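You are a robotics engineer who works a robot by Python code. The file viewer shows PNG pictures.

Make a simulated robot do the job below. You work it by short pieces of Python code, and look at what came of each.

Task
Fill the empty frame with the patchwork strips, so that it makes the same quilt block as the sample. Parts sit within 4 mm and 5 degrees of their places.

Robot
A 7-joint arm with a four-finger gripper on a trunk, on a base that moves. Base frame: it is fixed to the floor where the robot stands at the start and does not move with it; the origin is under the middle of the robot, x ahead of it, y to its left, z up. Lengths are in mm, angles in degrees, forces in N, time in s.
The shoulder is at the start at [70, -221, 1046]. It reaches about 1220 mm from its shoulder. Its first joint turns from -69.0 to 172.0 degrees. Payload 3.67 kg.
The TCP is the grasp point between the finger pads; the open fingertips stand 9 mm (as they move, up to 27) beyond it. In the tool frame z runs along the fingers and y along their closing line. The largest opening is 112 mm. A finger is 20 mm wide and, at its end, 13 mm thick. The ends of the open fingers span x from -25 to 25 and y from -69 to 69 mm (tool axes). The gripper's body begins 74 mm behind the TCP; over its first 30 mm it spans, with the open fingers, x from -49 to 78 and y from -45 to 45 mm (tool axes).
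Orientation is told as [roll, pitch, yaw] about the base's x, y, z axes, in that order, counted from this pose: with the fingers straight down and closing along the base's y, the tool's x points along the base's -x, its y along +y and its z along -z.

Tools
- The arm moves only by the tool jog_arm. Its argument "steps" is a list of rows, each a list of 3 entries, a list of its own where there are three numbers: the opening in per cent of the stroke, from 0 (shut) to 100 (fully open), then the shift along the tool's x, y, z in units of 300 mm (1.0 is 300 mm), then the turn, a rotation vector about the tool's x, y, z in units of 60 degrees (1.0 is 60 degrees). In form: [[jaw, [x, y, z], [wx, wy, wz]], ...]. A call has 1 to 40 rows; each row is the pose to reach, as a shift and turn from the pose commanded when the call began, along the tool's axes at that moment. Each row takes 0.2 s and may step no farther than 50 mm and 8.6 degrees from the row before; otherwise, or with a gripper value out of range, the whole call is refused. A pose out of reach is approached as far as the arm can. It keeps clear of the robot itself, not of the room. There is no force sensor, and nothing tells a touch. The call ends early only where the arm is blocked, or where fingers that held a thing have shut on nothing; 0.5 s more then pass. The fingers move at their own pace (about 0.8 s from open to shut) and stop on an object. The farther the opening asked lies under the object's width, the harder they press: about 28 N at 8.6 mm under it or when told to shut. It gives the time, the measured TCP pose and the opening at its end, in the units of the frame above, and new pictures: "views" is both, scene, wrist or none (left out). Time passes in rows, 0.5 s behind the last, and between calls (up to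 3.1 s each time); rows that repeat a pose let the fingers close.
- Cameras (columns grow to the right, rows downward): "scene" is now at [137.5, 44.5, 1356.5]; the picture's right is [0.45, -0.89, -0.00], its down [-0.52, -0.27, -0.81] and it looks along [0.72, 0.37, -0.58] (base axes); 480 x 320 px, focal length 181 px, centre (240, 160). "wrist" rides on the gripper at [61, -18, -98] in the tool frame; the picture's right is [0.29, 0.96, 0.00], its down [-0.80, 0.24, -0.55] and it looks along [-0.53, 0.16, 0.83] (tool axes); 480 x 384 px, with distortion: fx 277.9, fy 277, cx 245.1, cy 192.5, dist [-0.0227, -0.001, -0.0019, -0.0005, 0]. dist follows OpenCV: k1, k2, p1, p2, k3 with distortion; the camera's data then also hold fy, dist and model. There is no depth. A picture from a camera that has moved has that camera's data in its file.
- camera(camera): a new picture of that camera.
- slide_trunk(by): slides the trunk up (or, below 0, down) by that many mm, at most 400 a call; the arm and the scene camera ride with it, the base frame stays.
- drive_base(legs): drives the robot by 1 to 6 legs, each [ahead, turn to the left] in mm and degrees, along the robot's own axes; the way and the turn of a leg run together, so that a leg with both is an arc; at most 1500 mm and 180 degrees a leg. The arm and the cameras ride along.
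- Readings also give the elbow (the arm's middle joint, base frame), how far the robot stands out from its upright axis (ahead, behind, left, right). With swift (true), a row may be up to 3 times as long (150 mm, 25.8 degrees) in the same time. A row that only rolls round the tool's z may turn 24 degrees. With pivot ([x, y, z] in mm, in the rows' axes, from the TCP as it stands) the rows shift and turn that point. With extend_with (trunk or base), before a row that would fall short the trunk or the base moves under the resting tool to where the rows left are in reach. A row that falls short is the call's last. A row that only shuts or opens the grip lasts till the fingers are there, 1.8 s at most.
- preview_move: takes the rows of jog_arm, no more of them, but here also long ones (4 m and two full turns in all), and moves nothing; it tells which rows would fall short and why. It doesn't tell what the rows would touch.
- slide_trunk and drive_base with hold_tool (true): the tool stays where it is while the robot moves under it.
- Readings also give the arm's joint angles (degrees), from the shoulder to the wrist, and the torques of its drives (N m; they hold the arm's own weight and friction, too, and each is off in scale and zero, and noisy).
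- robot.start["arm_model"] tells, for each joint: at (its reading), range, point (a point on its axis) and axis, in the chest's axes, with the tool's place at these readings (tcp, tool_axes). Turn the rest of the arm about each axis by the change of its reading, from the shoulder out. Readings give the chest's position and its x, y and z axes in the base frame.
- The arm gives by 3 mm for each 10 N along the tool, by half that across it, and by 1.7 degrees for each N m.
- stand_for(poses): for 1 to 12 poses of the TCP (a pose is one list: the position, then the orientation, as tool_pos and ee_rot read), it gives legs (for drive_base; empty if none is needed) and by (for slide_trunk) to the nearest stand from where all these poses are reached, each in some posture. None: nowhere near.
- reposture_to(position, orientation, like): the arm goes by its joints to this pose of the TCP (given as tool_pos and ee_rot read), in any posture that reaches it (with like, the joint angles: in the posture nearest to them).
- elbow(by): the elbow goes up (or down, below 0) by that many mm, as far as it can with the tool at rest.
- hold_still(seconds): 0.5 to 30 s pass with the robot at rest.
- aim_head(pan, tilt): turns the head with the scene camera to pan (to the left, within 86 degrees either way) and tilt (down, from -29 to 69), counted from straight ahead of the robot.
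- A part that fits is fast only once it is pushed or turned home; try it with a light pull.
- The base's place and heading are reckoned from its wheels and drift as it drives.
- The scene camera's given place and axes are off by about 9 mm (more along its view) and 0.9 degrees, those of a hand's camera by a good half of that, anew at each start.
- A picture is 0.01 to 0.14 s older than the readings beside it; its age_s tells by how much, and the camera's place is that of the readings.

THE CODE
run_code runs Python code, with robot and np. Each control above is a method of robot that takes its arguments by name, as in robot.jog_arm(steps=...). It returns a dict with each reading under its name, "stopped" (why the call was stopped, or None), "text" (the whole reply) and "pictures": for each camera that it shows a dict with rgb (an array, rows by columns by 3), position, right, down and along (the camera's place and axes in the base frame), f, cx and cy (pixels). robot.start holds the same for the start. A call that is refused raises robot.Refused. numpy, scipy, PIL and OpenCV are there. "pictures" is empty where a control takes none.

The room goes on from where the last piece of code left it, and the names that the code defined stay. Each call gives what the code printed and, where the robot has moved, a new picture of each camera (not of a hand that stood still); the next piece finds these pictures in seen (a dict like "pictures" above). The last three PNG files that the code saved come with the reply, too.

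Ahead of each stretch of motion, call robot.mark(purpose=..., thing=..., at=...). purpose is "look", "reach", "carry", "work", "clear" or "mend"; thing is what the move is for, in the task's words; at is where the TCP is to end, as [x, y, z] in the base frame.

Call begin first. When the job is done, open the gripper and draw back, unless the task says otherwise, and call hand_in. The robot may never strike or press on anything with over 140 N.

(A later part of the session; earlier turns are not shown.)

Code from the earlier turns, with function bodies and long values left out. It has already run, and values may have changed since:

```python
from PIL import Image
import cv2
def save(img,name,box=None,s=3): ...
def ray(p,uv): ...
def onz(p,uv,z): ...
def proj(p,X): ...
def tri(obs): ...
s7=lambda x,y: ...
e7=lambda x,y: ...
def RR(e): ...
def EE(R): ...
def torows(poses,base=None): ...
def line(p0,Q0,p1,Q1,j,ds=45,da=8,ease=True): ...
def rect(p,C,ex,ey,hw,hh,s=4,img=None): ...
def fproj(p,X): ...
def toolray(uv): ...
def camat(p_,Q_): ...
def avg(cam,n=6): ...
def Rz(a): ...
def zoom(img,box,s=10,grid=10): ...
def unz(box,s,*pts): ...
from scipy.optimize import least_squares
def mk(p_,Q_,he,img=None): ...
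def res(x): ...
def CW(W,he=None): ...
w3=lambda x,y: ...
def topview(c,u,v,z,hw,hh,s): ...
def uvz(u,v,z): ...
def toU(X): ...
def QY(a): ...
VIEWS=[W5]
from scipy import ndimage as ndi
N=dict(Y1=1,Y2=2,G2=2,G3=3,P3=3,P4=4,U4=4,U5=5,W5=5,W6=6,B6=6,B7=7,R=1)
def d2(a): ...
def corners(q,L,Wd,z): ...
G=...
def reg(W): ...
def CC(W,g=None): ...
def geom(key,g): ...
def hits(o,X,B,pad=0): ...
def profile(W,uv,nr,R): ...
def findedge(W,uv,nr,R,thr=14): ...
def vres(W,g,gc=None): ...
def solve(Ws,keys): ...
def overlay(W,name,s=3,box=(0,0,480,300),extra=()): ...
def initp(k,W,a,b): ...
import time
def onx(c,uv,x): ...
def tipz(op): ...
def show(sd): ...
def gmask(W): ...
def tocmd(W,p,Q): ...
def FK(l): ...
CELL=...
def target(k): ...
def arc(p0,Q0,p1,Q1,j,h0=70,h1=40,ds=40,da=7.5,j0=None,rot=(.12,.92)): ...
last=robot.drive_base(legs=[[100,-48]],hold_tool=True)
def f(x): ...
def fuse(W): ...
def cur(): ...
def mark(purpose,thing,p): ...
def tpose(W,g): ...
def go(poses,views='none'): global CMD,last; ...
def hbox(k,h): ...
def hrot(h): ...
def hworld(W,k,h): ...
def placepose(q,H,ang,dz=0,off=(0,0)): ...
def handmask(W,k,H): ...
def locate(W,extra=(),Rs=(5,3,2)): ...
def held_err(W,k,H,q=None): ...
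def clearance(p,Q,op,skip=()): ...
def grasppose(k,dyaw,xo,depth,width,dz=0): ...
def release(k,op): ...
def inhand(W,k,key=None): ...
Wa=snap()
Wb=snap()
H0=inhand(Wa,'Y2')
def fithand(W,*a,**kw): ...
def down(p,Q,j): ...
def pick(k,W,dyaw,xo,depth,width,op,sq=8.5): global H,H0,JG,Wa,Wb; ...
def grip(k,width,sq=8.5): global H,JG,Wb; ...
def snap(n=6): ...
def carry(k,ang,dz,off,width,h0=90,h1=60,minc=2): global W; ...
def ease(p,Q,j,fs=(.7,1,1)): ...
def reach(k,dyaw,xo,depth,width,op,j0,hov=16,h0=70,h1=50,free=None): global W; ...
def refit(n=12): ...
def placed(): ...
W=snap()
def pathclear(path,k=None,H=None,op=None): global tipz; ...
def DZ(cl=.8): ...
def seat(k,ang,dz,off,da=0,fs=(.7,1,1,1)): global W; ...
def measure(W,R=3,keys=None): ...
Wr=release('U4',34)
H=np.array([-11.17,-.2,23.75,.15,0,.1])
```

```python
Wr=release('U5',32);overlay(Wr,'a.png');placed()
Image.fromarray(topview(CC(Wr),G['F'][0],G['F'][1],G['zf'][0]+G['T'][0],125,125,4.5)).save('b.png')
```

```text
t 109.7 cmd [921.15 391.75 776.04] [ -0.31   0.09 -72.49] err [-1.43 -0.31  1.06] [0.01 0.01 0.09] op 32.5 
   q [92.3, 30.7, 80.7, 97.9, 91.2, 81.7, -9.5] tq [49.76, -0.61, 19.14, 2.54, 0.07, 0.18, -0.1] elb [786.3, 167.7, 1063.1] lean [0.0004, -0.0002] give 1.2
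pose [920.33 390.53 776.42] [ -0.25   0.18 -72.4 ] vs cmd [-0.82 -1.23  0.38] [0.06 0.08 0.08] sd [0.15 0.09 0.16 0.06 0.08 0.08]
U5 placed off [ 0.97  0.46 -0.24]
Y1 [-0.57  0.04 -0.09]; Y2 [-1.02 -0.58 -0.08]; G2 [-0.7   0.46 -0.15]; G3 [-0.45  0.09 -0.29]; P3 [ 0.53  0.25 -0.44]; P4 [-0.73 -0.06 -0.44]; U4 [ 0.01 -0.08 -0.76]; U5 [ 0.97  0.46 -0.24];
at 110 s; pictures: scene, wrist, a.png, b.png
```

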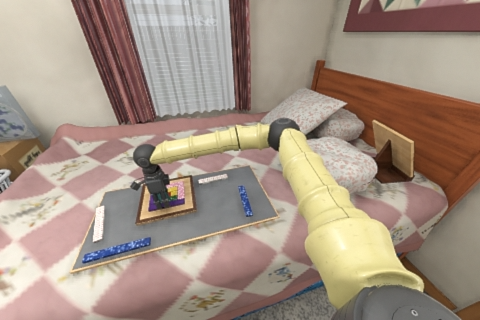

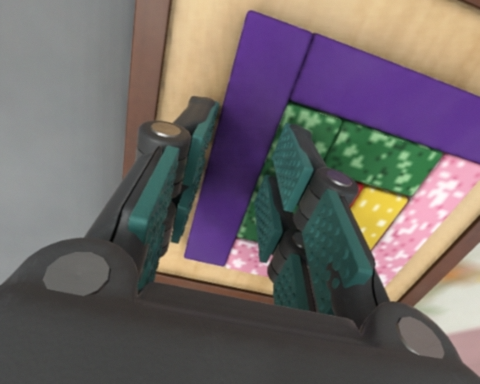

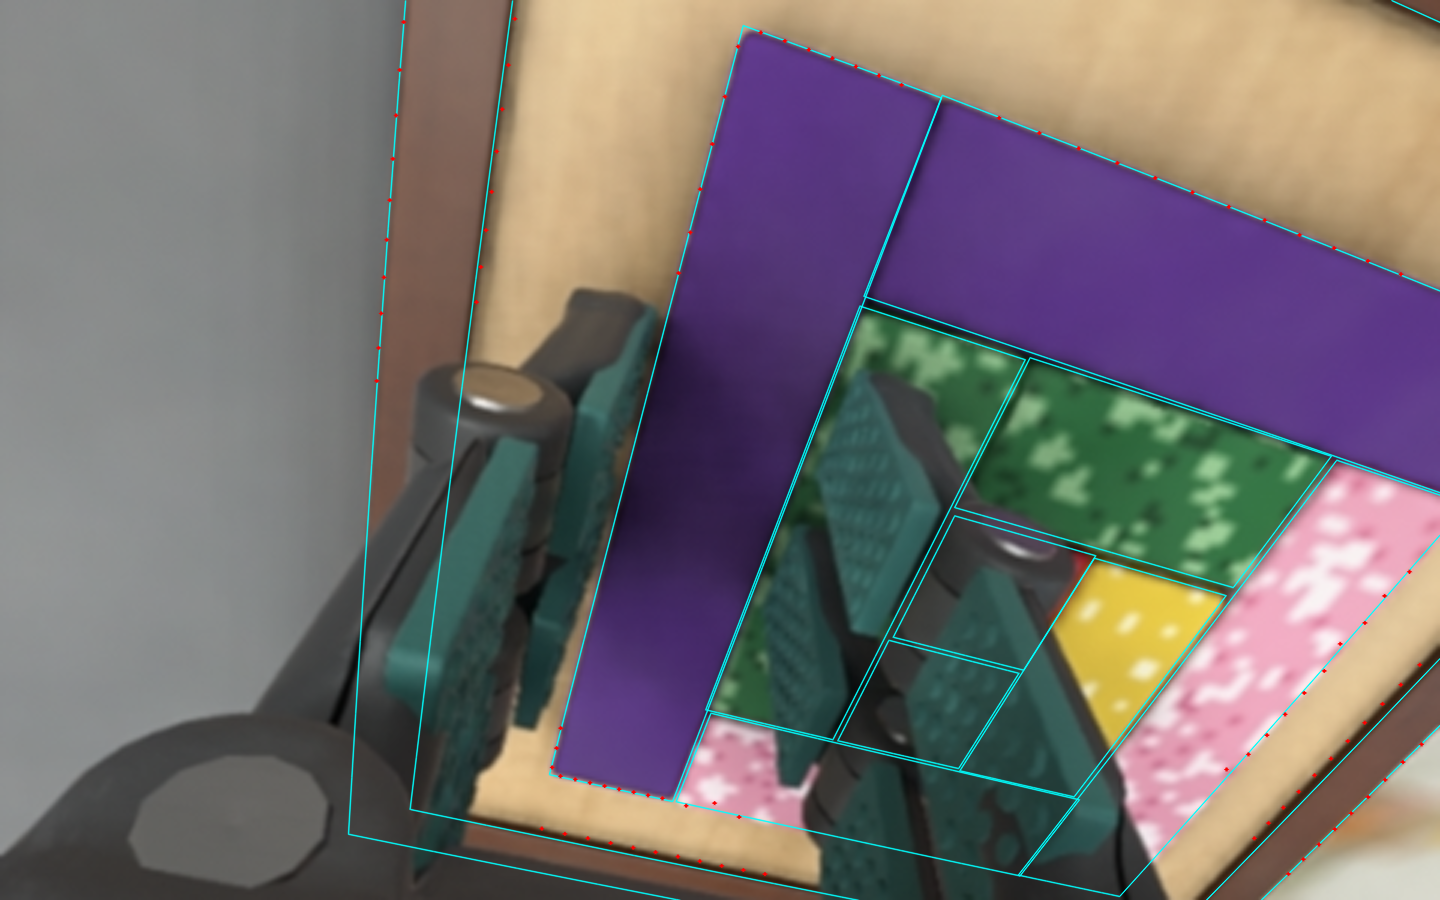

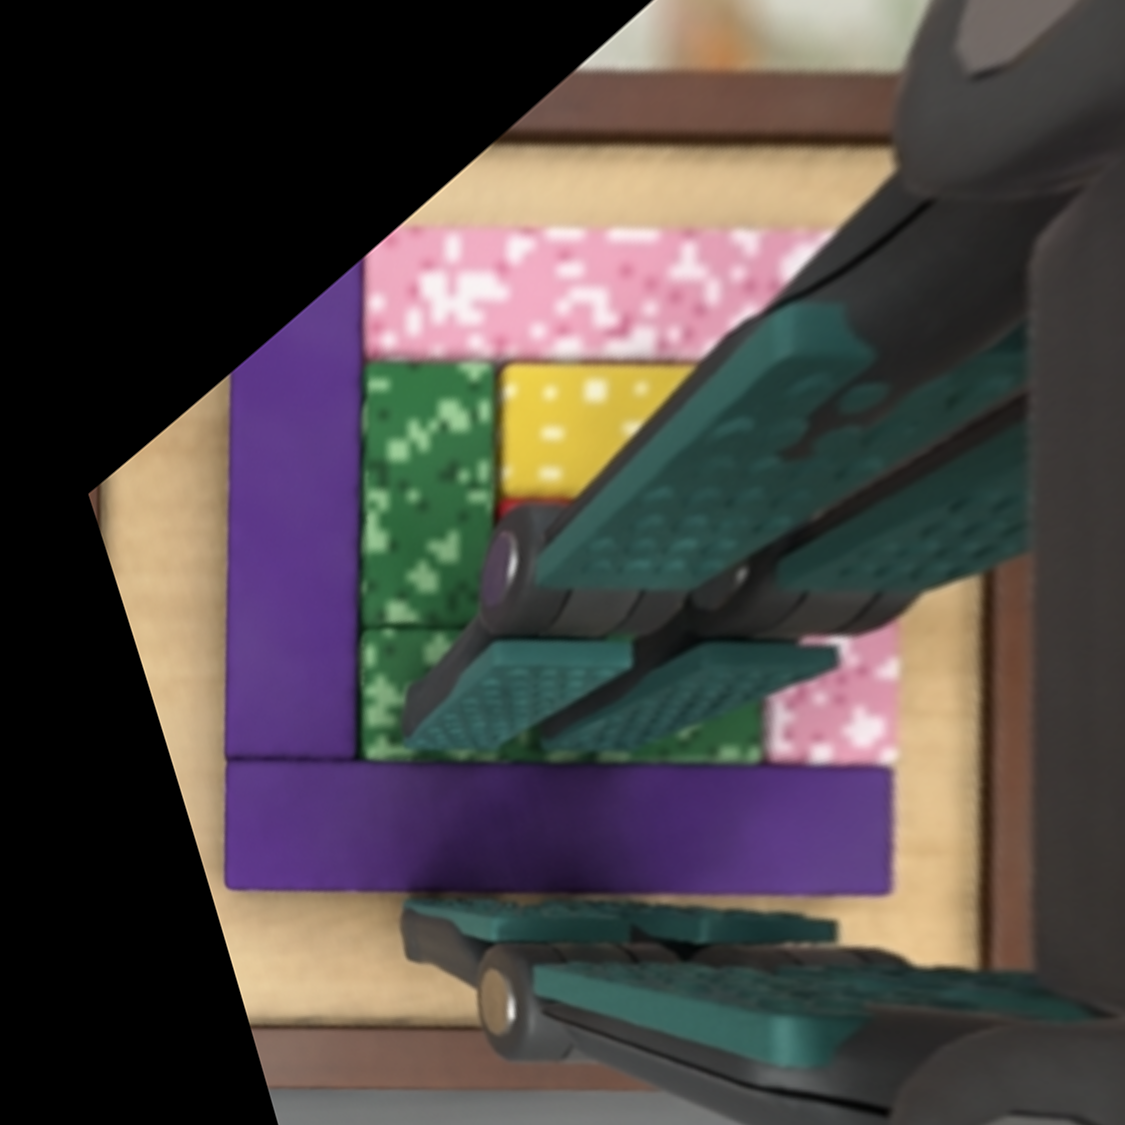

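```python
t0=time.time()
vs=[v for i,v in enumerate(VIEWS) if i<3 or (np.abs(toU(v['cmd0'][0])[:2]-G['F'][:2]).max()<200 and np.linalg.norm(v['cmd0'][0]-VIEWS[i-1]['cmd0'][0])>10) or (np.abs(toU(v['cmd0'][0])[:2]-G['F'][:2]).max()<110 and np.linalg.norm(v['cmd0'][0]-VIEWS[i-1]['cmd0'][0])<.01)]
for v in vs: measure(v,2.5)
ks=['he','zb','T','c','F','zf','rh','Fi','Fo','b','odo','tilt']+[v['id'] for v in vs]+sorted({o[0] for v in vs for o in v['obs'] if '@' in o[0]})
sd=solve(vs,ks);print(len(vs),time.time()-t0)
for k in ks[:12]: print(k,G[k],sd[k])
placed()
OFF=uvz(-1.4,-.7,.7)
reach('W5',-180,-11,3,29,40,32,hov=14,h0=70,h1=50)
```

```text
27 16.004220008850098
he [ 1.1   6.11 -5.67  0.53  0.33 -0.19] [0.12 0.14 0.14 0.05 0.05 0.05]
zb [723.45] [0.25]
T [10.24] [0.08]
c [0.97] [0.04]
F [978.96 378.77  -0.25] [0.32 0.3  0.07]
zf [735.21] [0.21]
rh [2.52] [0.06]
Fi [211.18] [0.15]
Fo [240.5] [0.18]
b [0.07] [0.02]
odo [0.06 0.04 0.03] [0.33 0.33 0.07]
tilt [0.03 0.01] [0.04 0.04]
Y1 [-0.6  -0.08 -0.06]; Y2 [-0.81 -0.63 -0.14]; G2 [-0.62  0.6  -0.11]; G3 [-0.35  0.21 -0.78]; P3 [ 0.37  0.   -0.4 ]; P4 [-0.36  0.1  -0.26]; U4 [ 0.45  0.21 -0.61]; U5 [ 0.77  0.61 -0.18]; 
clear {}
{'W5@0': 10.2, 'G3@1': 2.0, 'U4@1': 8.8, 'U5@1': 2.3}
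t 112.4 cmd [1041.32  167.89  770.99] [  0.     0.   -70.65] err [-3.11 -0.24  1.31] [ 0.   -0.1  -0.25] op 40.0 
   q [92.9, 47.1, 79.4, 91.1, 91.8, 81.5, -34.4] tq [48.58, -1.56, 18.55, 1.38, 0.04, 0.01, 0.11] elb [769.8, 16.6, 1059.5] lean [0.0005, -0.0003] give -0.4
pose [1039.05  166.73  771.55] [  0.03   0.05 -70.9 ] vs cmd [-2.27 -1.16  0.57] [ 0.03  0.05 -0.25] sd [0.59 0.49 0.22 0.12 0.14 0.14]
seen at [-10.85  -0.06  37.86  -0.01   0.03  -0.05]
at 112 s; pictures: scene, wrist, b.png
```

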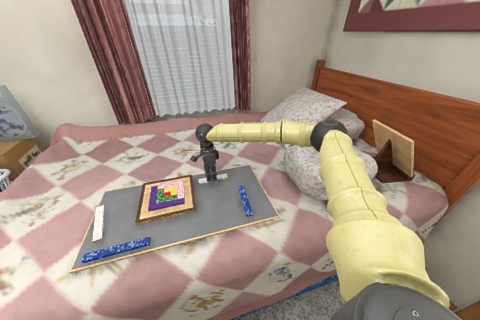

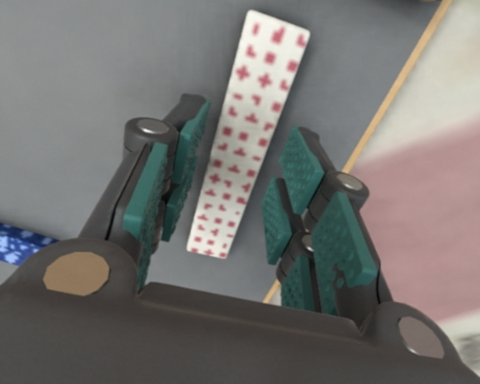

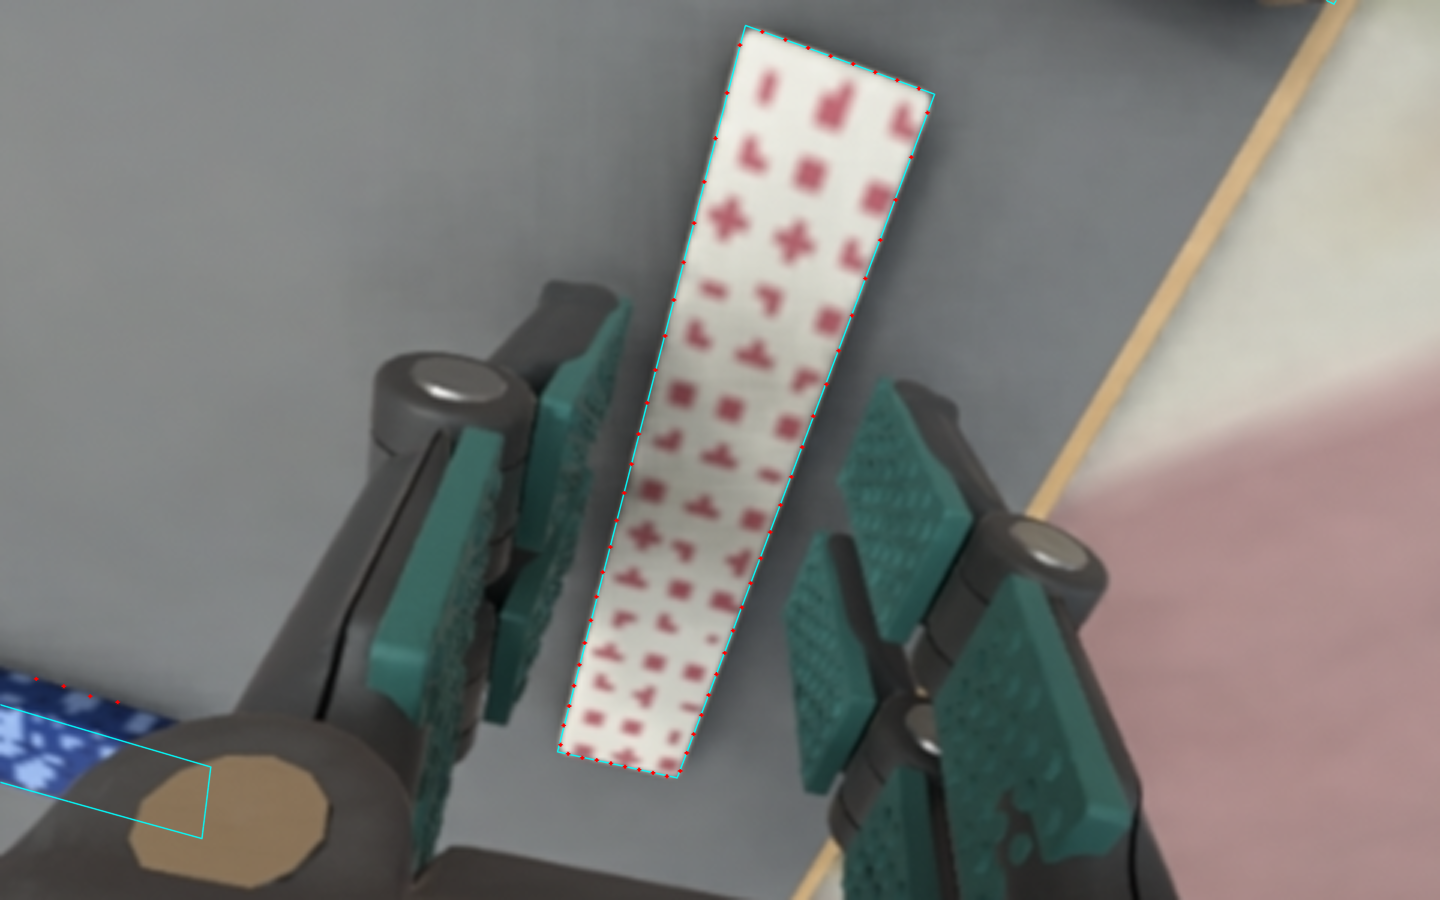

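```python
pick('W5',W,-180,-11,3.1,29,36,7)
assert 28<last['opening']<31
H[4]=H0[4];H[5]=(H[5]+H0[5])/2;H[2]=(H[2]+H0[2])/2
OFF=uvz(-1.1,-.6,.5)
h=carry('W5',0,DZ(3.5),(0,-2.7),29,h0=80,h1=55)
```

```text
clear {}
t 113.6 cmd [1041.27  168.08  757.02] [ -0.03  -0.05 -70.64] err [-1.31 -0.84 -0.22] [ 0.03 -0.05 -0.26] op 35.9 
   q [92.1, 46.9, 78.9, 90.8, 91.4, 80.4, -34.5] tq [47.02, 0.5, 18.85, 2.34, -0.12, -0.02, 0.0] elb [770.9, 20.8, 1058.9] lean [0.0005, -0.0004] give -1.1
pose [1040.44  166.72  757.08] [  0.01   0.06 -70.84] vs cmd [-0.82 -1.36  0.06] [ 0.04  0.11 -0.19] sd [0.6  0.6  0.2  0.12 0.15 0.15]
before [-10.81  -0.42  23.38  -0.01   0.01  -0.06] depth 3.6174615323693686
t 114.5 cmd [1041.27  168.08  757.02] [ -0.03  -0.05 -70.64] err [-1.55 -1.29  0.18] [-0.07  0.05 -0.26] op 29.3 
   q [92.2, 47.0, 78.9, 90.8, 91.4, 80.4, -34.5] tq [46.71, -0.7, 17.78, 3.08, 0.02, 0.1, -0.14] elb [772.6, 16.8, 1057.5] lean [0.0005, -0.0004] give -2.2
held [-10.43  -0.33  23.53  -0.03  -0.05   0.06] +- [0.06 0.06 0.24 0.06 0.46 0.2 ]
pose [1040.21  166.31  757.32] [ -0.04   0.14 -70.82] vs cmd [-1.05 -1.77  0.3 ] [-0.01  0.19 -0.18] sd [0.6  0.6  0.6  0.15 0.15 0.15]
[ 0.01  0.   17.72] {'P3@1': 3.4, 'P4@1': 3.7, 'U5@1': 4.3, 'rim3': 7.2}
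t 118.2 cmd [969.24 287.04 778.15] [ 0.01  0.   17.72] err [-1.45 -0.54  0.35] [ 0.09 -0.1  -0.22] op 29.3 
   q [92.1, 40.0, 81.3, 98.0, 90.6, 82.5, -108.6] tq [48.05, 0.25, 18.88, 2.55, 0.08, -0.09, -0.07] elb [780.4, 80.1, 1059.0] lean [0.0004, -0.0002] give 0.4
pose [967.97 285.1  778.45] [ 0.18 -0.01 17.52] vs cmd [-1.26 -1.94  0.3 ] [ 0.17 -0.01 -0.2 ] sd [0.1  0.12 0.2  0.06 0.08 0.08]
held [-10.5   -0.28  23.22  -0.08  -0.08   0.42] +- [0.06 0.07 0.24 0.06 0.47 0.21]
W5 off target [-0.16 -3.98] ang -0.2 above floor [9.56 9.48 9.52 9.6 ]
at 118 s; pictures: scene, wrist, a.png
```

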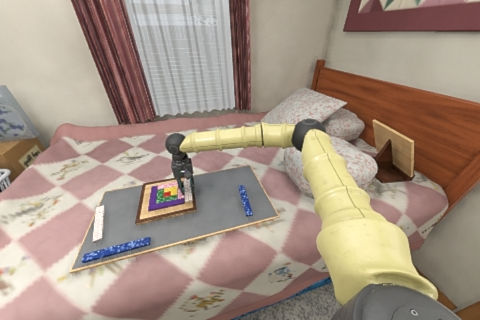

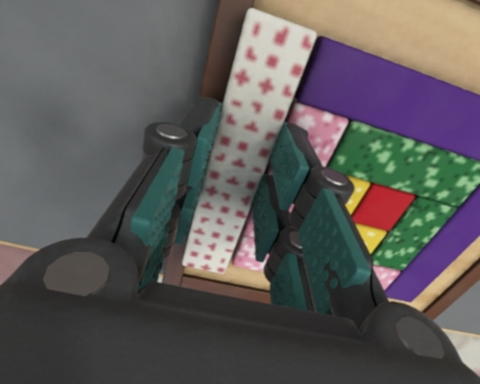

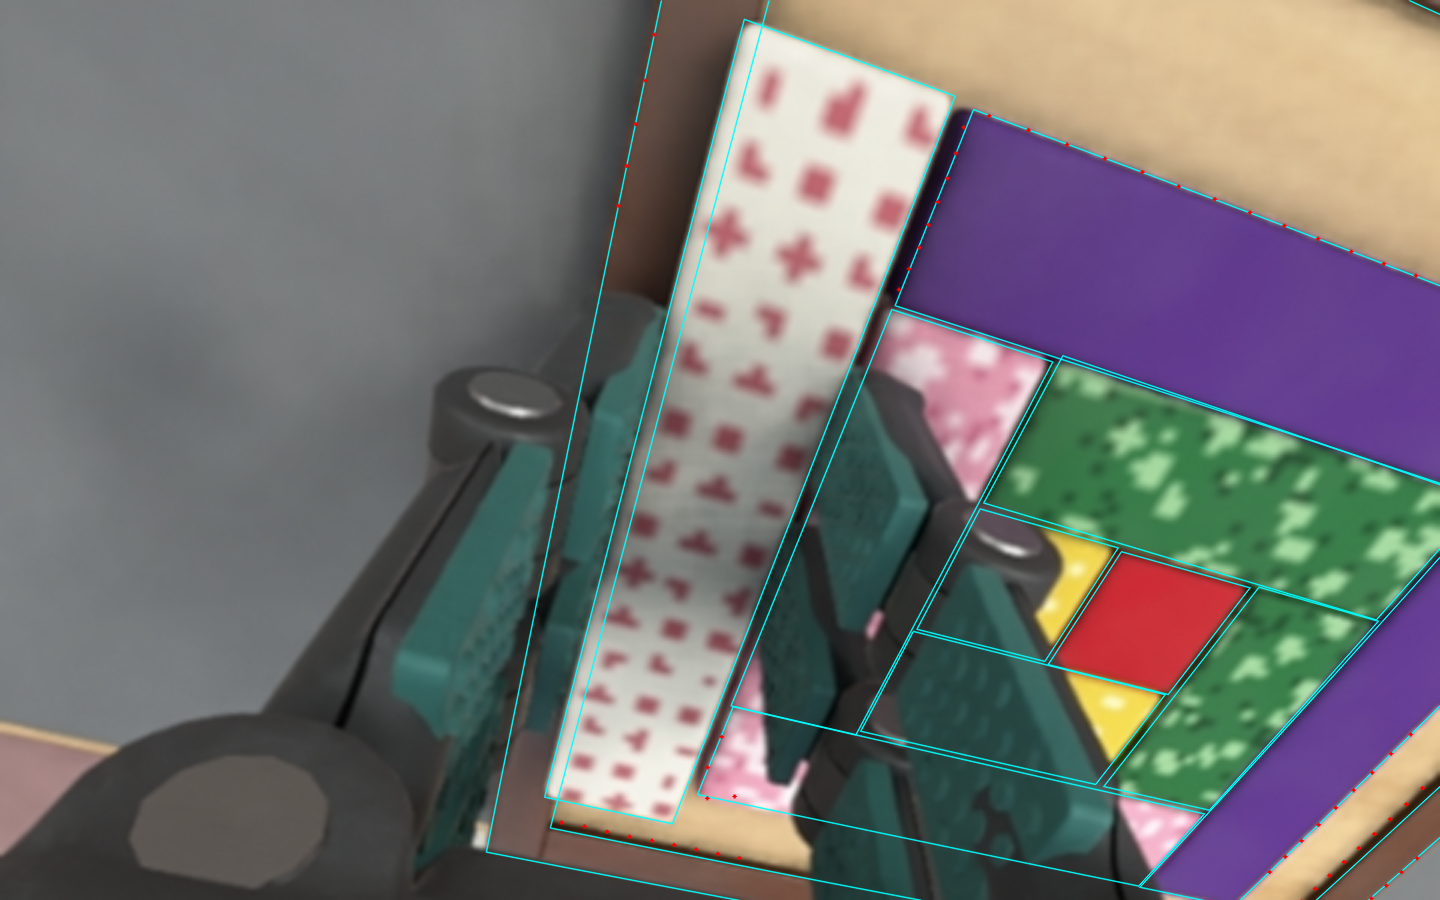

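```python
H=(H+h)/2;JG=27;seat('W5',0,DZ(),(0,.4))
```

```text
t 119.0 cmd [969.28 291.49 775.62] [-0.2  -0.19 17.89] err [-1.68 -0.02  0.28] [0.2  0.09 0.01] op 29.3 
   q [92.0, 39.6, 81.3, 97.7, 90.5, 82.4, -108.8] tq [48.27, -0.27, 19.12, 2.76, 0.24, 0.04, -0.08] elb [779.0, 81.3, 1061.6] lean [0.0004, -0.0002] give -1.0
pose [967.75 289.56 776.16] [ 0.16 -0.03 18.  ] vs cmd [-1.53 -1.93  0.54] [0.35 0.16 0.1 ] sd [0.1  0.16 0.23 0.08 0.09 0.09]
W5 off target [-0.37  0.58] ang 0.3 above floor [7.65 7.55 7.1  7.19]
tips above neighbours 1.0
at 119 s; pictures: scene, wrist, a.png
```

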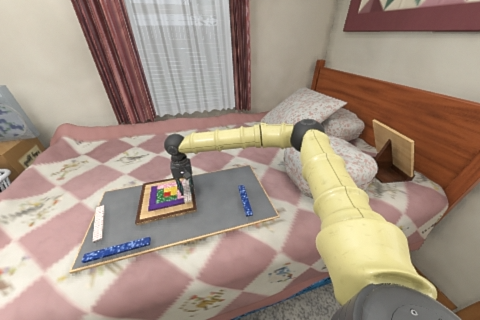

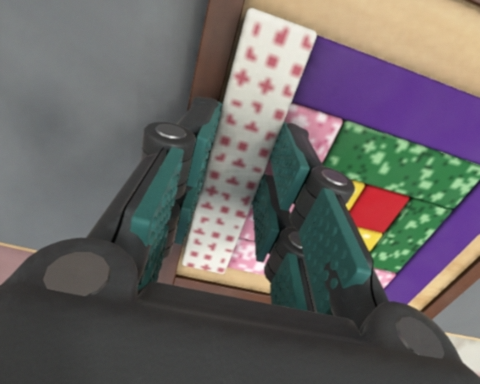

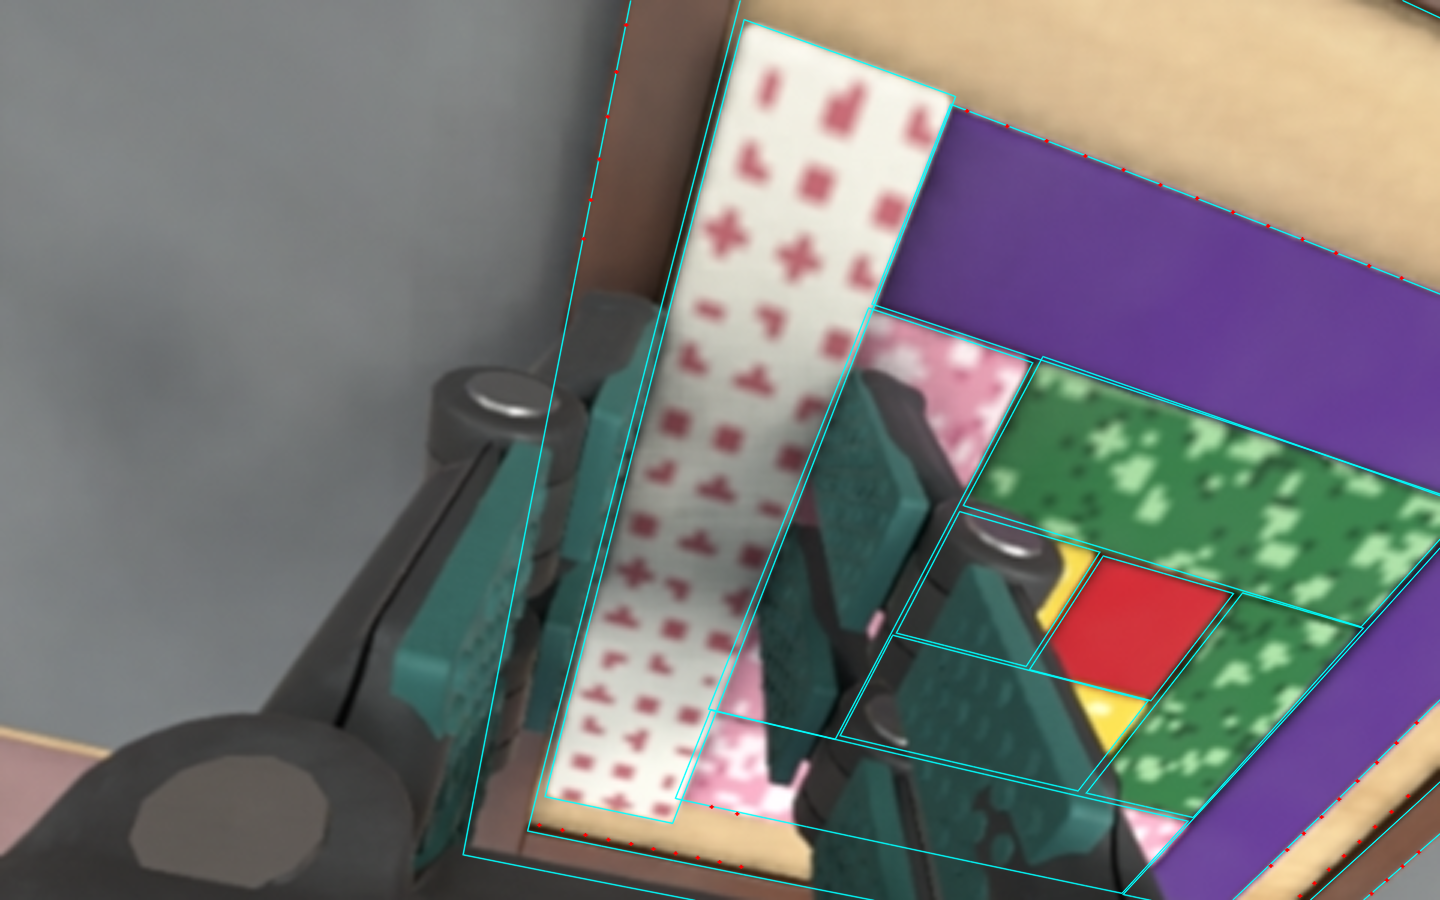

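```python
Wr=release('W5',32);overlay(Wr,'a.png');placed()
hh=fithand(Wr,'W5',inhand(Wr,'W5','W5@1'),np.array([3,3,3,2,2,2]));print('flat would be',inhand(Wr,'W5','W5@1'))
assert np.abs(G['W5@1']-target('W5')).max()<1.2
reach('W6',0,-24,3,29,40,32,hov=14,h0=80,h1=55)
```

```text
t 119.7 cmd [969.28 291.49 775.62] [-0.2  -0.19 17.89] err [-1.35 -0.33 -0.02] [0.2  0.19 0.01] op 32.6 
   q [92.0, 39.6, 81.2, 97.7, 90.5, 82.3, -108.9] tq [47.88, 0.55, 18.95, 2.43, -0.05, 0.12, -0.16] elb [779.0, 81.3, 1061.6] lean [0.0004, -0.0003] give -0.5
pose [968.08 289.43 775.73] [ 0.18 -0.02 18.07] vs cmd [-1.2  -2.06  0.11] [0.38 0.17 0.18] sd [0.1  0.12 0.21 0.07 0.09 0.06]
W5 placed off [-0.01  0.53  0.38]
Y1 [-0.6  -0.08 -0.06]; Y2 [-0.81 -0.63 -0.14]; G2 [-0.62  0.6  -0.11]; G3 [-0.35  0.21 -0.78]; P3 [ 0.37  0.   -0.4 ]; P4 [-0.36  0.1  -0.26]; U4 [ 0.45  0.21 -0.61]; U5 [ 0.77  0.61 -0.18]; W5 [-0.01  0.53  0.38]; 
held [-10.5   -0.31  29.78   0.     1.07   0.47] +- [0.07 0.06 0.34 0.07 1.22 0.3 ]
flat would be [-10.46  -0.23  30.28  -0.06   0.18   0.02]
clear {}
{'W6@0': 10.2, 'P3@1': 1.6, 'U5@1': 10.6, 'W5@1': 1.8, 'rim3': 9.5}
t 122.8 cmd [892.36 636.58 771.19] [ 0.    0.   30.34] err [-0.76  0.09  1.41] [ 0.1   0.2  -0.34] op 40.3 
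   q [91.0, 4.5, 82.4, 75.6, 93.0, 82.9, -108.0] tq [53.9, 0.57, 17.95, 1.82, 0.08, 0.05, -0.14] elb [719.4, 387.7, 1050.6] lean [0.0003, -0.0001] give 0.3
pose [890.93 636.99 771.69] [ 0.09  0.12 30.02] vs cmd [-1.43  0.4   0.5 ] [ 0.09  0.12 -0.32] sd [0.6  0.6  0.24 0.14 0.12 0.15]
seen at [-24.4   -0.75  37.95  -0.2    0.09  -0.12]
at 123 s; pictures: scene, wrist, a.png, b.png
```

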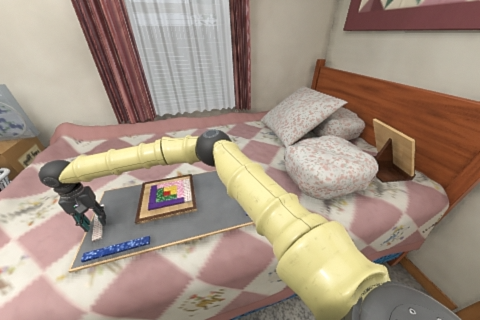

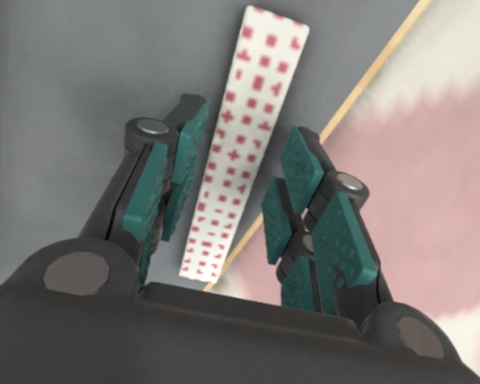

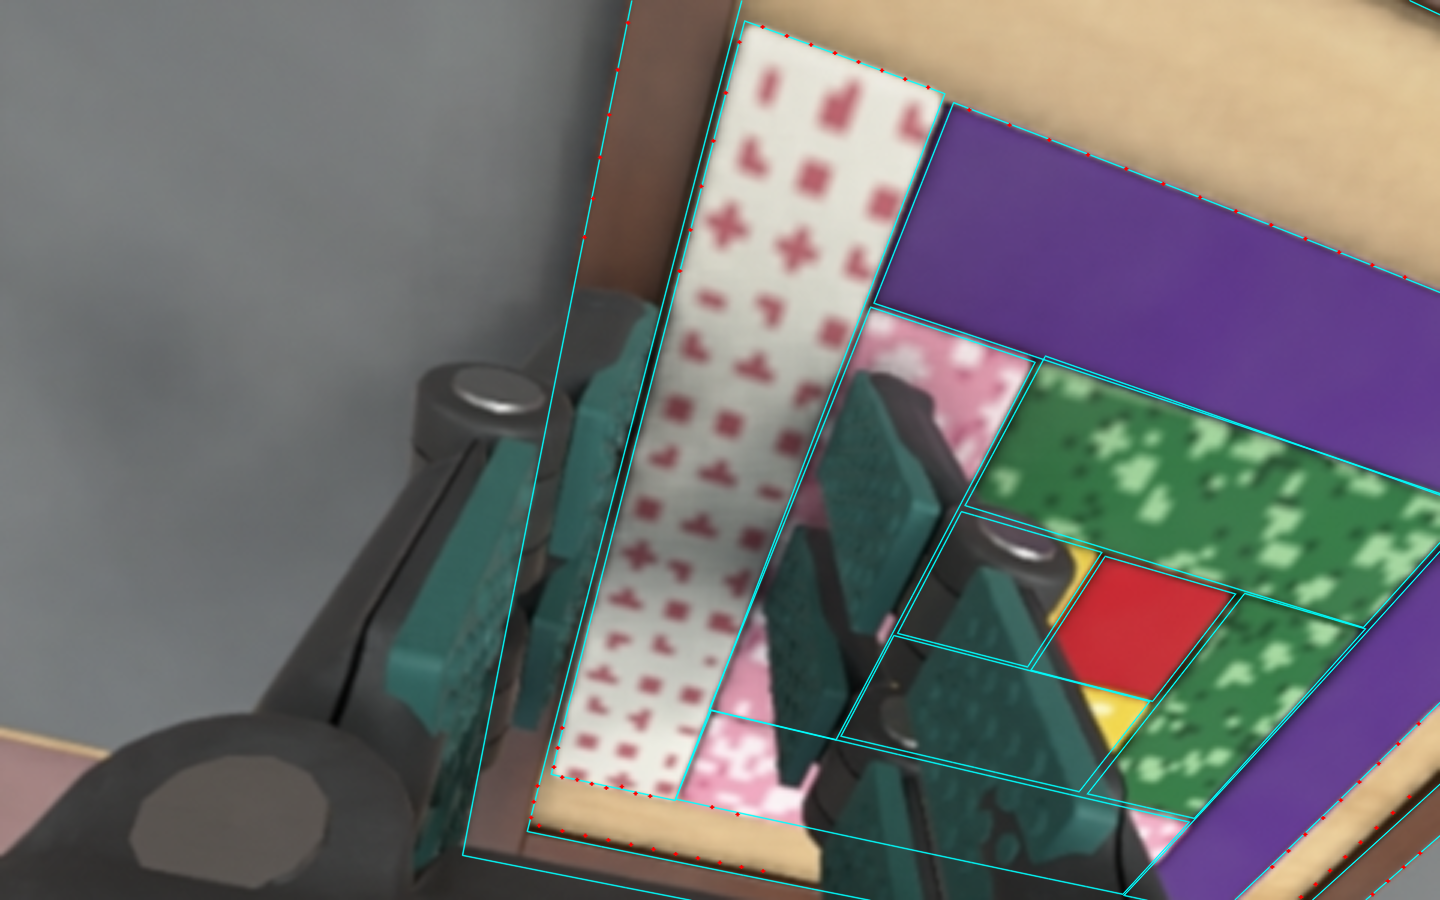

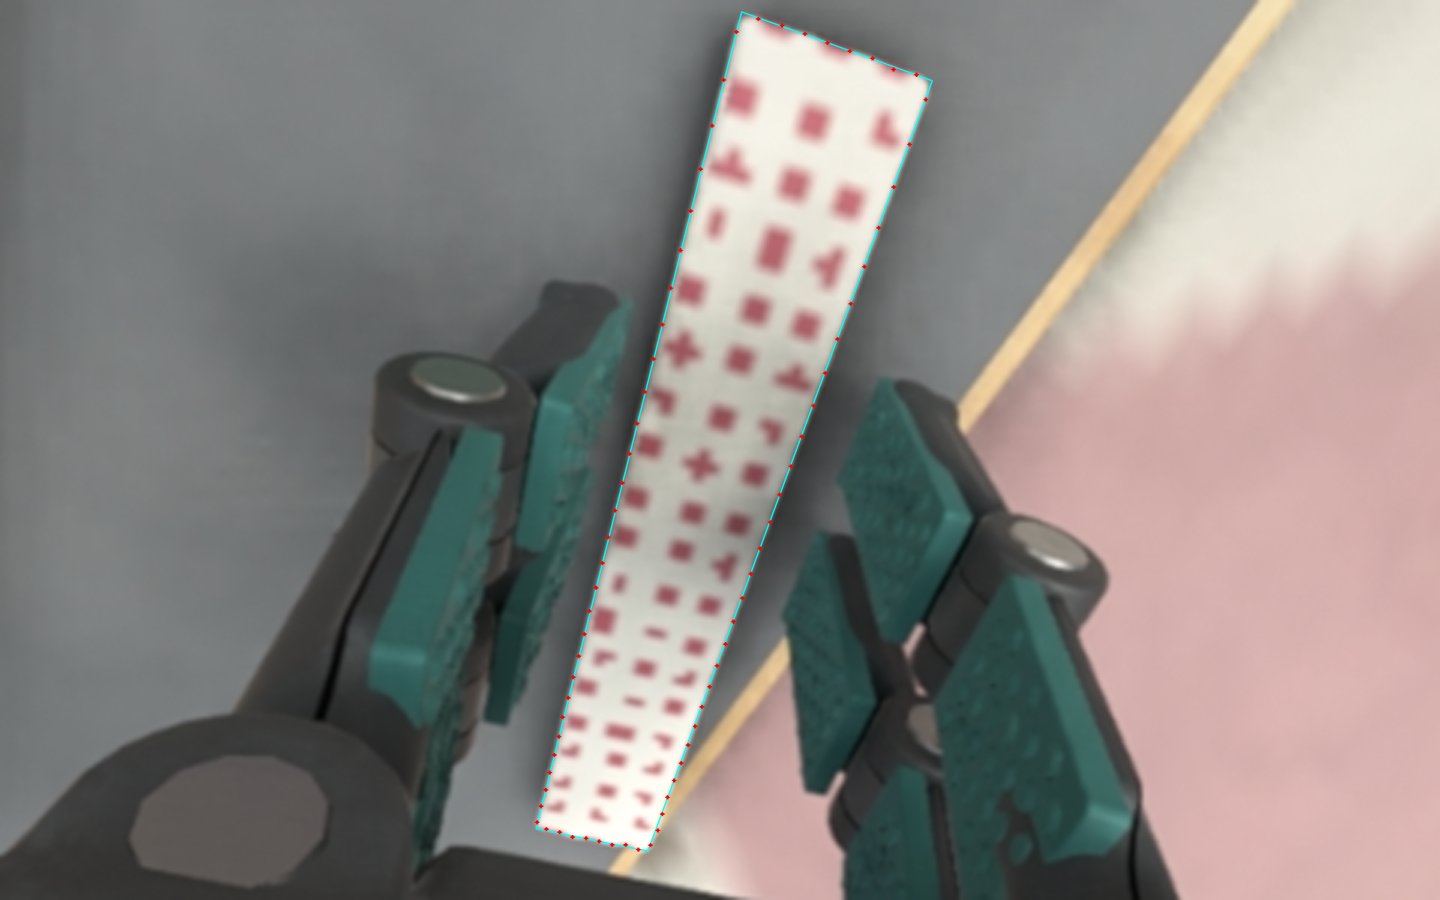

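```python
TPL={}
def texgrid(k):
    L=N[k]*30-1;a,b=np.meshgrid(np.arange(-L/2+2.5,L/2-2.5,.5),np.arange(-12,12.1,.5));return np.c_[a.ravel(),b.ravel(),0*a.ravel()],a.shape
def texsample(W,k,h,ok=None):
    P,sh=texgrid(k);c=mk(np.zeros(3),np.eye(3),G['he']);uv=fproj(c,h[:3]+P@hrot(h).T)
    if 'sp' not in W: W['sp']=ndi.spline_filter(np.log(W['f32']@[.3,.59,.11]+15),3)
    if ok is None:
        ui=np.clip(uv.round().astype(int),0,[479,383]);ok=((uv[:,0]>4)&(uv[:,0]<475)&(uv[:,1]>4)&~gmask(W)[ui[:,1],ui[:,0]]).reshape(sh)
    return ndi.map_coordinates(W['sp'],[uv[:,1],uv[:,0]],order=3,prefilter=False,mode='nearest').reshape(sh),ok
def bp(I,ok,s):
    w=ok.astype(float);f=lambda s:cv2.GaussianBlur(I*w,(0,0),s)/(cv2.GaussianBlur(w,(0,0),s)+1e-9);d=(f(s)-f(12))[ok];return d/d.std()
def track(W,k,h0):
    T,okT=TPL[k];h=np.array(h0,float)
    for s in(4,1.5):
        ok=texsample(W,k,h)[1]&okT;t=bp(T,ok,s);h1=h.copy()
        r=least_squares(lambda d:np.r_[bp(texsample(W,k,h1+d,ok)[0],ok,s)-t,(h1+d-h0)[4]*1.],np.zeros(6),max_nfev=25);h=h1+r.x
    print('track',h,'rms',round(np.sqrt(np.mean(r.fun**2)),2));return h
TPL['W6']=texsample(W,'W6',inhand(W,'W6'))
pick('W6',W,0,-3,3.1,29,36,7)
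track(Wa,'W6',H0);Ht=track(Wb,'W6',H0)
```

```text
clear {}
t 123.8 cmd [913.36 640.34 757.08] [-0.09 -0.12 30.55] err [-1.07  0.56 -0.28] [-0.01 -0.08 -0.15] op 36.3 
   q [90.2, 3.4, 81.8, 71.9, 92.5, 82.2, -111.0] tq [55.83, -0.19, 17.48, 1.93, 0.03, -0.05, -0.07] elb [714.3, 398.6, 1041.1] lean [0.0003, 0.0002] give -1.9
pose [911.47 640.96 757.38] [-0.1  -0.18 30.41] vs cmd [-1.89  0.62  0.3 ] [-0.   -0.07 -0.14] sd [0.6  0.6  0.29 0.15 0.14 0.15]
before [-2.21  0.18 23.7   0.19 -0.1   0.18] depth 3.298031543521006
t 124.5 cmd [913.36 640.34 757.08] [-0.09 -0.12 30.55] err [-0.85  0.6  -0.48] [-0.01 -0.08 -0.15] op 29.5 
   q [90.2, 3.4, 81.7, 71.8, 92.4, 82.2, -111.0] tq [53.35, -0.05, 16.54, 1.28, 0.02, 0.0, -0.08] elb [714.3, 398.6, 1041.1] lean [0.0002, 0.0] give -1.5
held [-2.79 -0.24 23.56 -0.23 -0.21  0.58] +- [1.09 0.08 0.35 0.09 0.47 0.42]
pose [911.65 640.97 757.44] [-0.08 -0.19 30.41] vs cmd [-1.71  0.63  0.36] [ 0.01 -0.07 -0.14] sd [0.6  0.6  0.6  0.15 0.15 0.15]
track [-2.85  0.21 23.93  0.19 -0.3   0.25] rms 0.21
track [-2.74 -0.23 23.79 -0.13 -0.09  0.25] rms 0.27
at 125 s; pictures: scene, wrist, a.png
```

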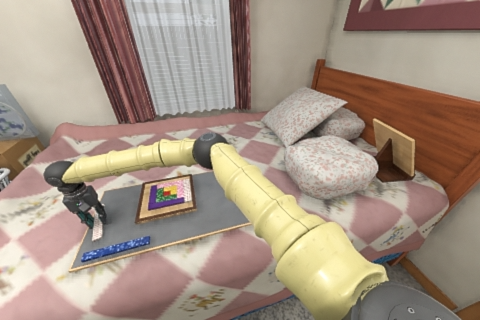

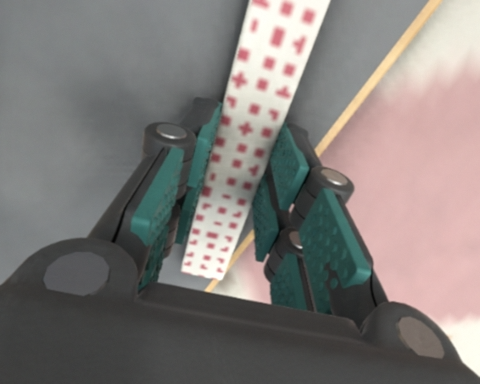

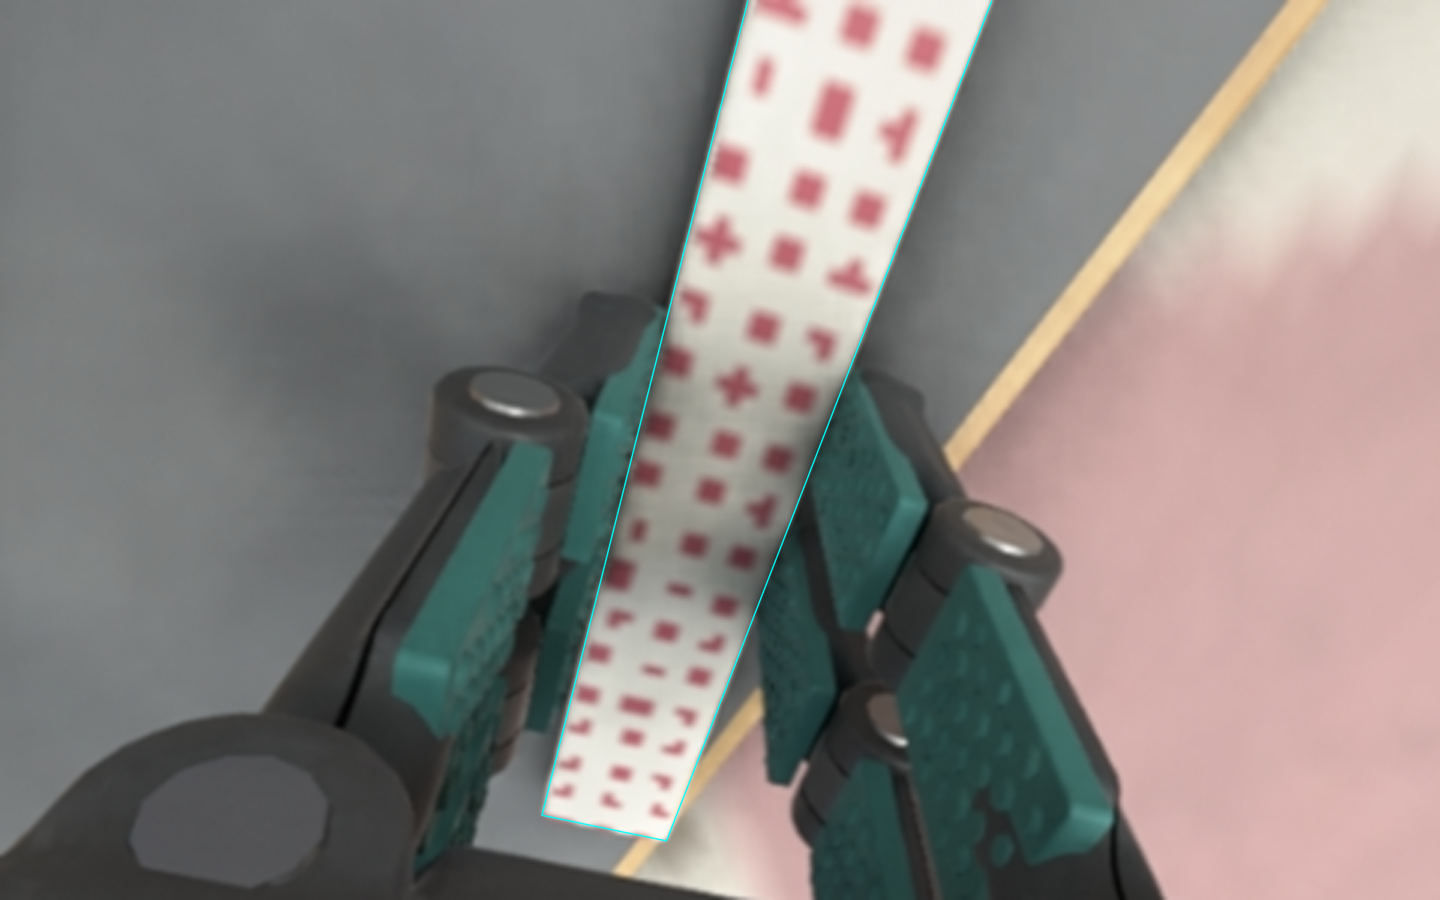

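```python
H=Ht.copy();OFF=uvz(-.9,-1.1,.3)
h=carry('W6',-180,DZ(3.5),(2.8,.3),29,h0=90,h1=60);Ht=track(W,'W6',H)
```

```text
[ -0.09  -0.25 -72.38] {'P4@1': 3.4, 'U4@1': 3.2, 'W5@1': 3.7, 'rim0': 6.9, 'rim3': 7.0}
t 128.7 cmd [1072.88  367.63  778.34] [ -0.09  -0.25 -72.38] err [-1.15 -1.22  1.06] [-0.11 -0.15 -0.02] op 29.5 
   q [93.3, 26.2, 79.1, 75.0, 95.2, 82.0, -28.4] tq [56.52, 0.7, 18.23, 1.18, 0.3, 0.19, -0.04] elb [780.6, 202.2, 1067.8] lean [0.0007, -0.0002] give 0.5
pose [1072.73  366.64  778.81] [ -0.05  -0.18 -72.29] vs cmd [-0.14 -0.99  0.47] [0.04 0.07 0.09] sd [0.18 0.44 0.37 0.12 0.12 0.08]
held [-2.49 -0.34 23.32 -0.21 -0.28  0.59] +- [1.11 0.08 0.35 0.09 0.47 0.43]
W6 off target [3.58 0.45] ang 0.09 above floor [9.69 9.67 9.45 9.47]
track [-2.77 -0.2  23.85 -0.11 -0.32  0.23] rms 0.3
at 129 s; pictures: scene, wrist, a.png
```

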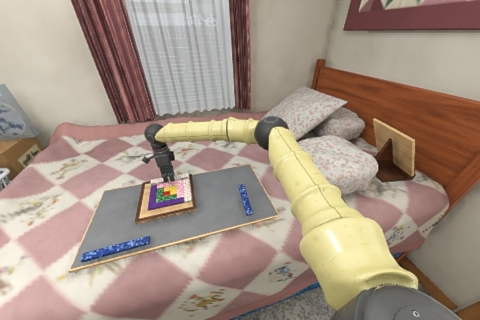

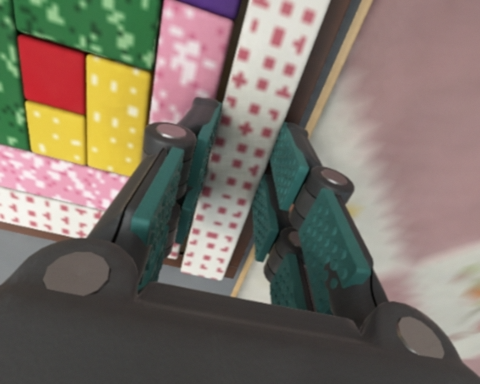

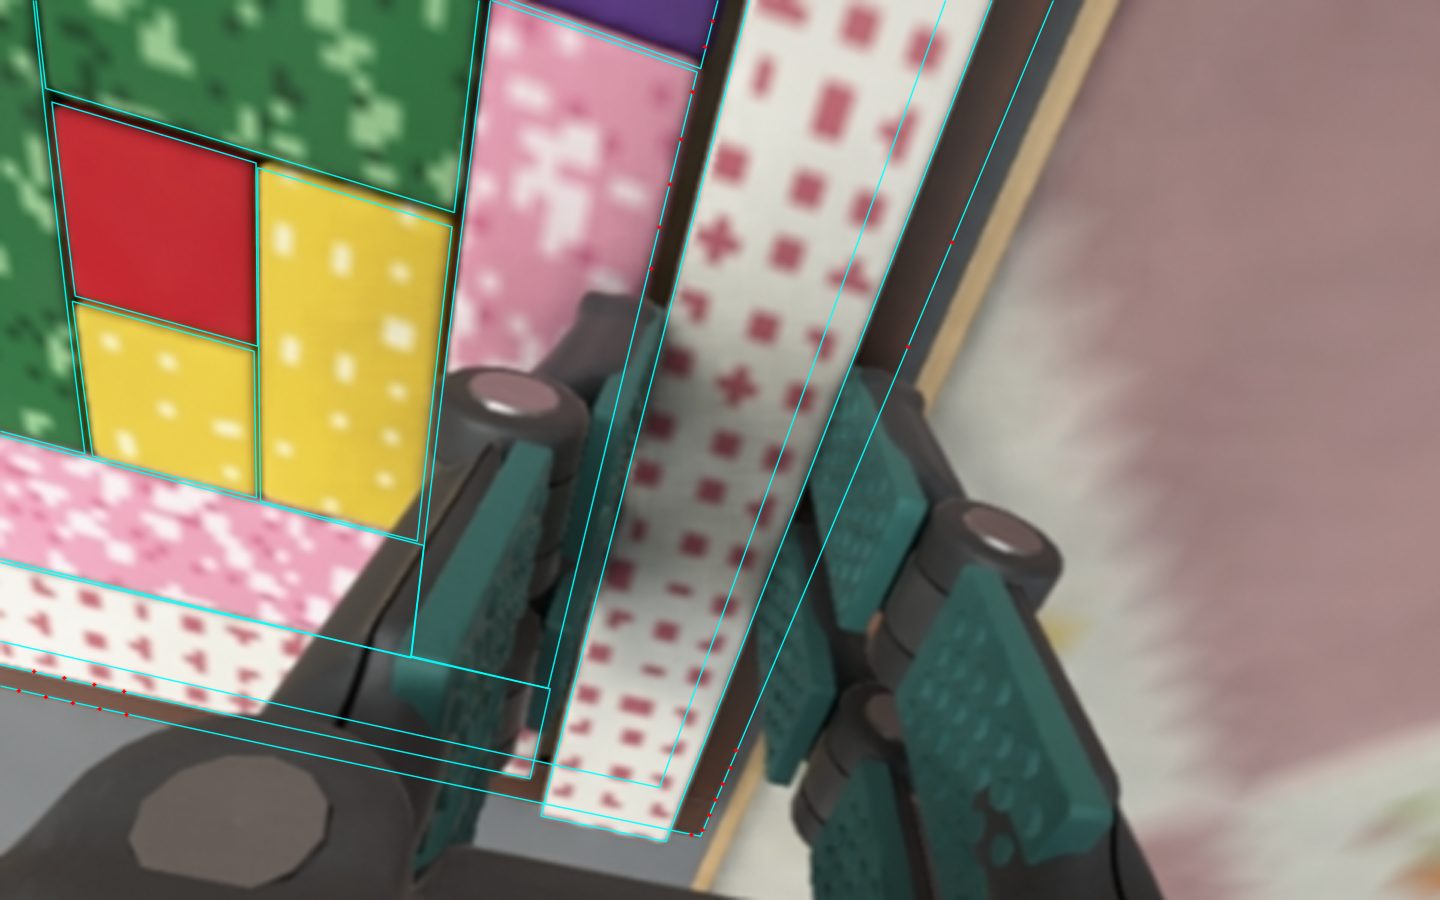

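```python
REFS=[v for i,v in enumerate(VIEWS) if i>0 and len([s for s in v['state'].values() if s.endswith('@1')])>len([s for s in VIEWS[i-1]['state'].values() if s.endswith('@1')])][-5:]
print([v['id'] for v in REFS])
def plane(W,s=2):
    F=G['F'];a,b=np.meshgrid(np.arange(-110,110,1/s),np.arange(-110,110,1/s));X=uvz(F[0],F[1],G['zf'][0]+G['T'][0])-a.reshape(-1,1)*d2(F[2]+90)-b.reshape(-1,1)*d2(F[2])
    c=CC(W);uv=fproj(c,X);ui=np.clip(np.nan_to_num(uv).round(),0,[479,383]).astype(int)
    ok=(uv[:,0]>3)&(uv[:,0]<476)&(uv[:,1]>3)&~W['mask'][ui[:,1],ui[:,0]]&(((X-c['position'])@c['along'])>.6*np.linalg.norm(X-c['position'],axis=1))
    cov=(abs(a)<15.1)&(abs(b)<15.1)
    for k,st in W['state'].items():
        if not st.endswith('@0'):
            ca,cb,an=CELL[k];cov|=(abs(a-30*ca)<.1+15*(N[k] if an else 1))&(abs(-b-30*cb)<.1+15*(1 if an else N[k]))
    uv=uv.astype(np.float32).reshape(a.shape+(2,));I=np.log(np.maximum(cv2.remap(W['f32'],uv[...,0],uv[...,1],cv2.INTER_CUBIC),0)+40)
    return cv2.GaussianBlur(I,(0,0),1.5).astype(np.float32),ok.reshape(a.shape)&cov,X.reshape(a.shape+(3,))
def matchpts(W,refs=None):
    I,ok,X=plane(W);c=CC(W);Xs=[];uvs=[];hw=12;sr=5
    for Rf in (refs or REFS):
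        J,ok2,_=plane(Rf);good=ndi.minimum_filter(ok&ok2,2*(hw+2)+1)
        for y in range(20,420,20):
            for x in range(20,420,20):
                if not good[y,x]: continue
                T=J[y-hw:y+hw+1,x-hw:x+hw+1];gy,gx=np.gradient(T,axis=(0,1));ev=np.linalg.eigvalsh([[np.mean(gx*gx),np.mean(gx*gy)],[np.mean(gx*gy),np.mean(gy*gy)]])
                if ev[0]<1e-4 or ev[0]<.2*ev[1]: continue
                m=cv2.matchTemplate(I[y-hw-sr:y+hw+sr+1,x-hw-sr:x+hw+sr+1],T,cv2.TM_CCOEFF_NORMED);j,i=np.unravel_index(m.argmax(),m.shape)
                if m.max()<.85 or min(i,j)<1 or max(i,j)>2*sr-1: continue
                pk=lambda a,b,c:.5*(a-c)/(a-2*b+c)
                dx=i-sr+pk(*m[j,i-1:i+2]);dy=j-sr+pk(*m[j-1:j+2,i])
                Xs.append(X[y,x]);uvs.append(fproj(c,X[y,x]+dx*(X[0,1]-X[0,0])+dy*(X[1,0]-X[0,0]))[0])
    W['pts']=(np.array(Xs),np.array(uvs)) if len(Xs)>3 else None
vres0=vres
def vres(W,g,gc=None):
    r=vres0(W,g,gc)
    if W.get('pts') is None: return r
    e=(W['pts'][1]-fproj(CC(W,g),W['pts'][0])).ravel()/1.3
    return np.r_[r,np.sign(e)*np.sqrt(np.log1p(e*e))]
def locate(W,extra=(),Rs=(5,3,2)):
    near=np.abs(toU(W['cmd0'][0])[:2]-G['F'][:2]).max()<130
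    for R in Rs:
        measure(W,R)
        if near: matchpts(W)
        sd=solve([W],[W['id']]+list(extra))
    p,Q=tpose(W,G);print('pose',toU(p),EE(Q),'vs cmd',toU(p-W['cmd0'][0]),EE(Q)-EE(W['cmd0'][1]),'sd',sd[W['id']])
    if W.get('pts') is not None: print('   pts',len(W['pts'][0]),'rms px',np.sqrt(np.mean((W['pts'][1]-fproj(CC(W),W['pts'][0]))**2,0)))
H=(H+Ht)/2;locate(W,(),(3,2));held_err(W,'W6',H)
```

```text
['v35', 'v41', 'v47', 'v53', 'v59']
pose [1072.77  366.28  778.59] [ -0.03  -0.14 -72.26] vs cmd [-0.11 -1.35  0.25] [0.06 0.11 0.11] sd [0.11 0.19 0.22 0.1  0.11 0.07]
   pts 34 rms px [0.93 1.03]
W6 off target [3.67 0.1 ] ang 0.11 above floor [9.53 9.44 9.13 9.22]
at 129 s; pictures: none, as the robot has not moved
```

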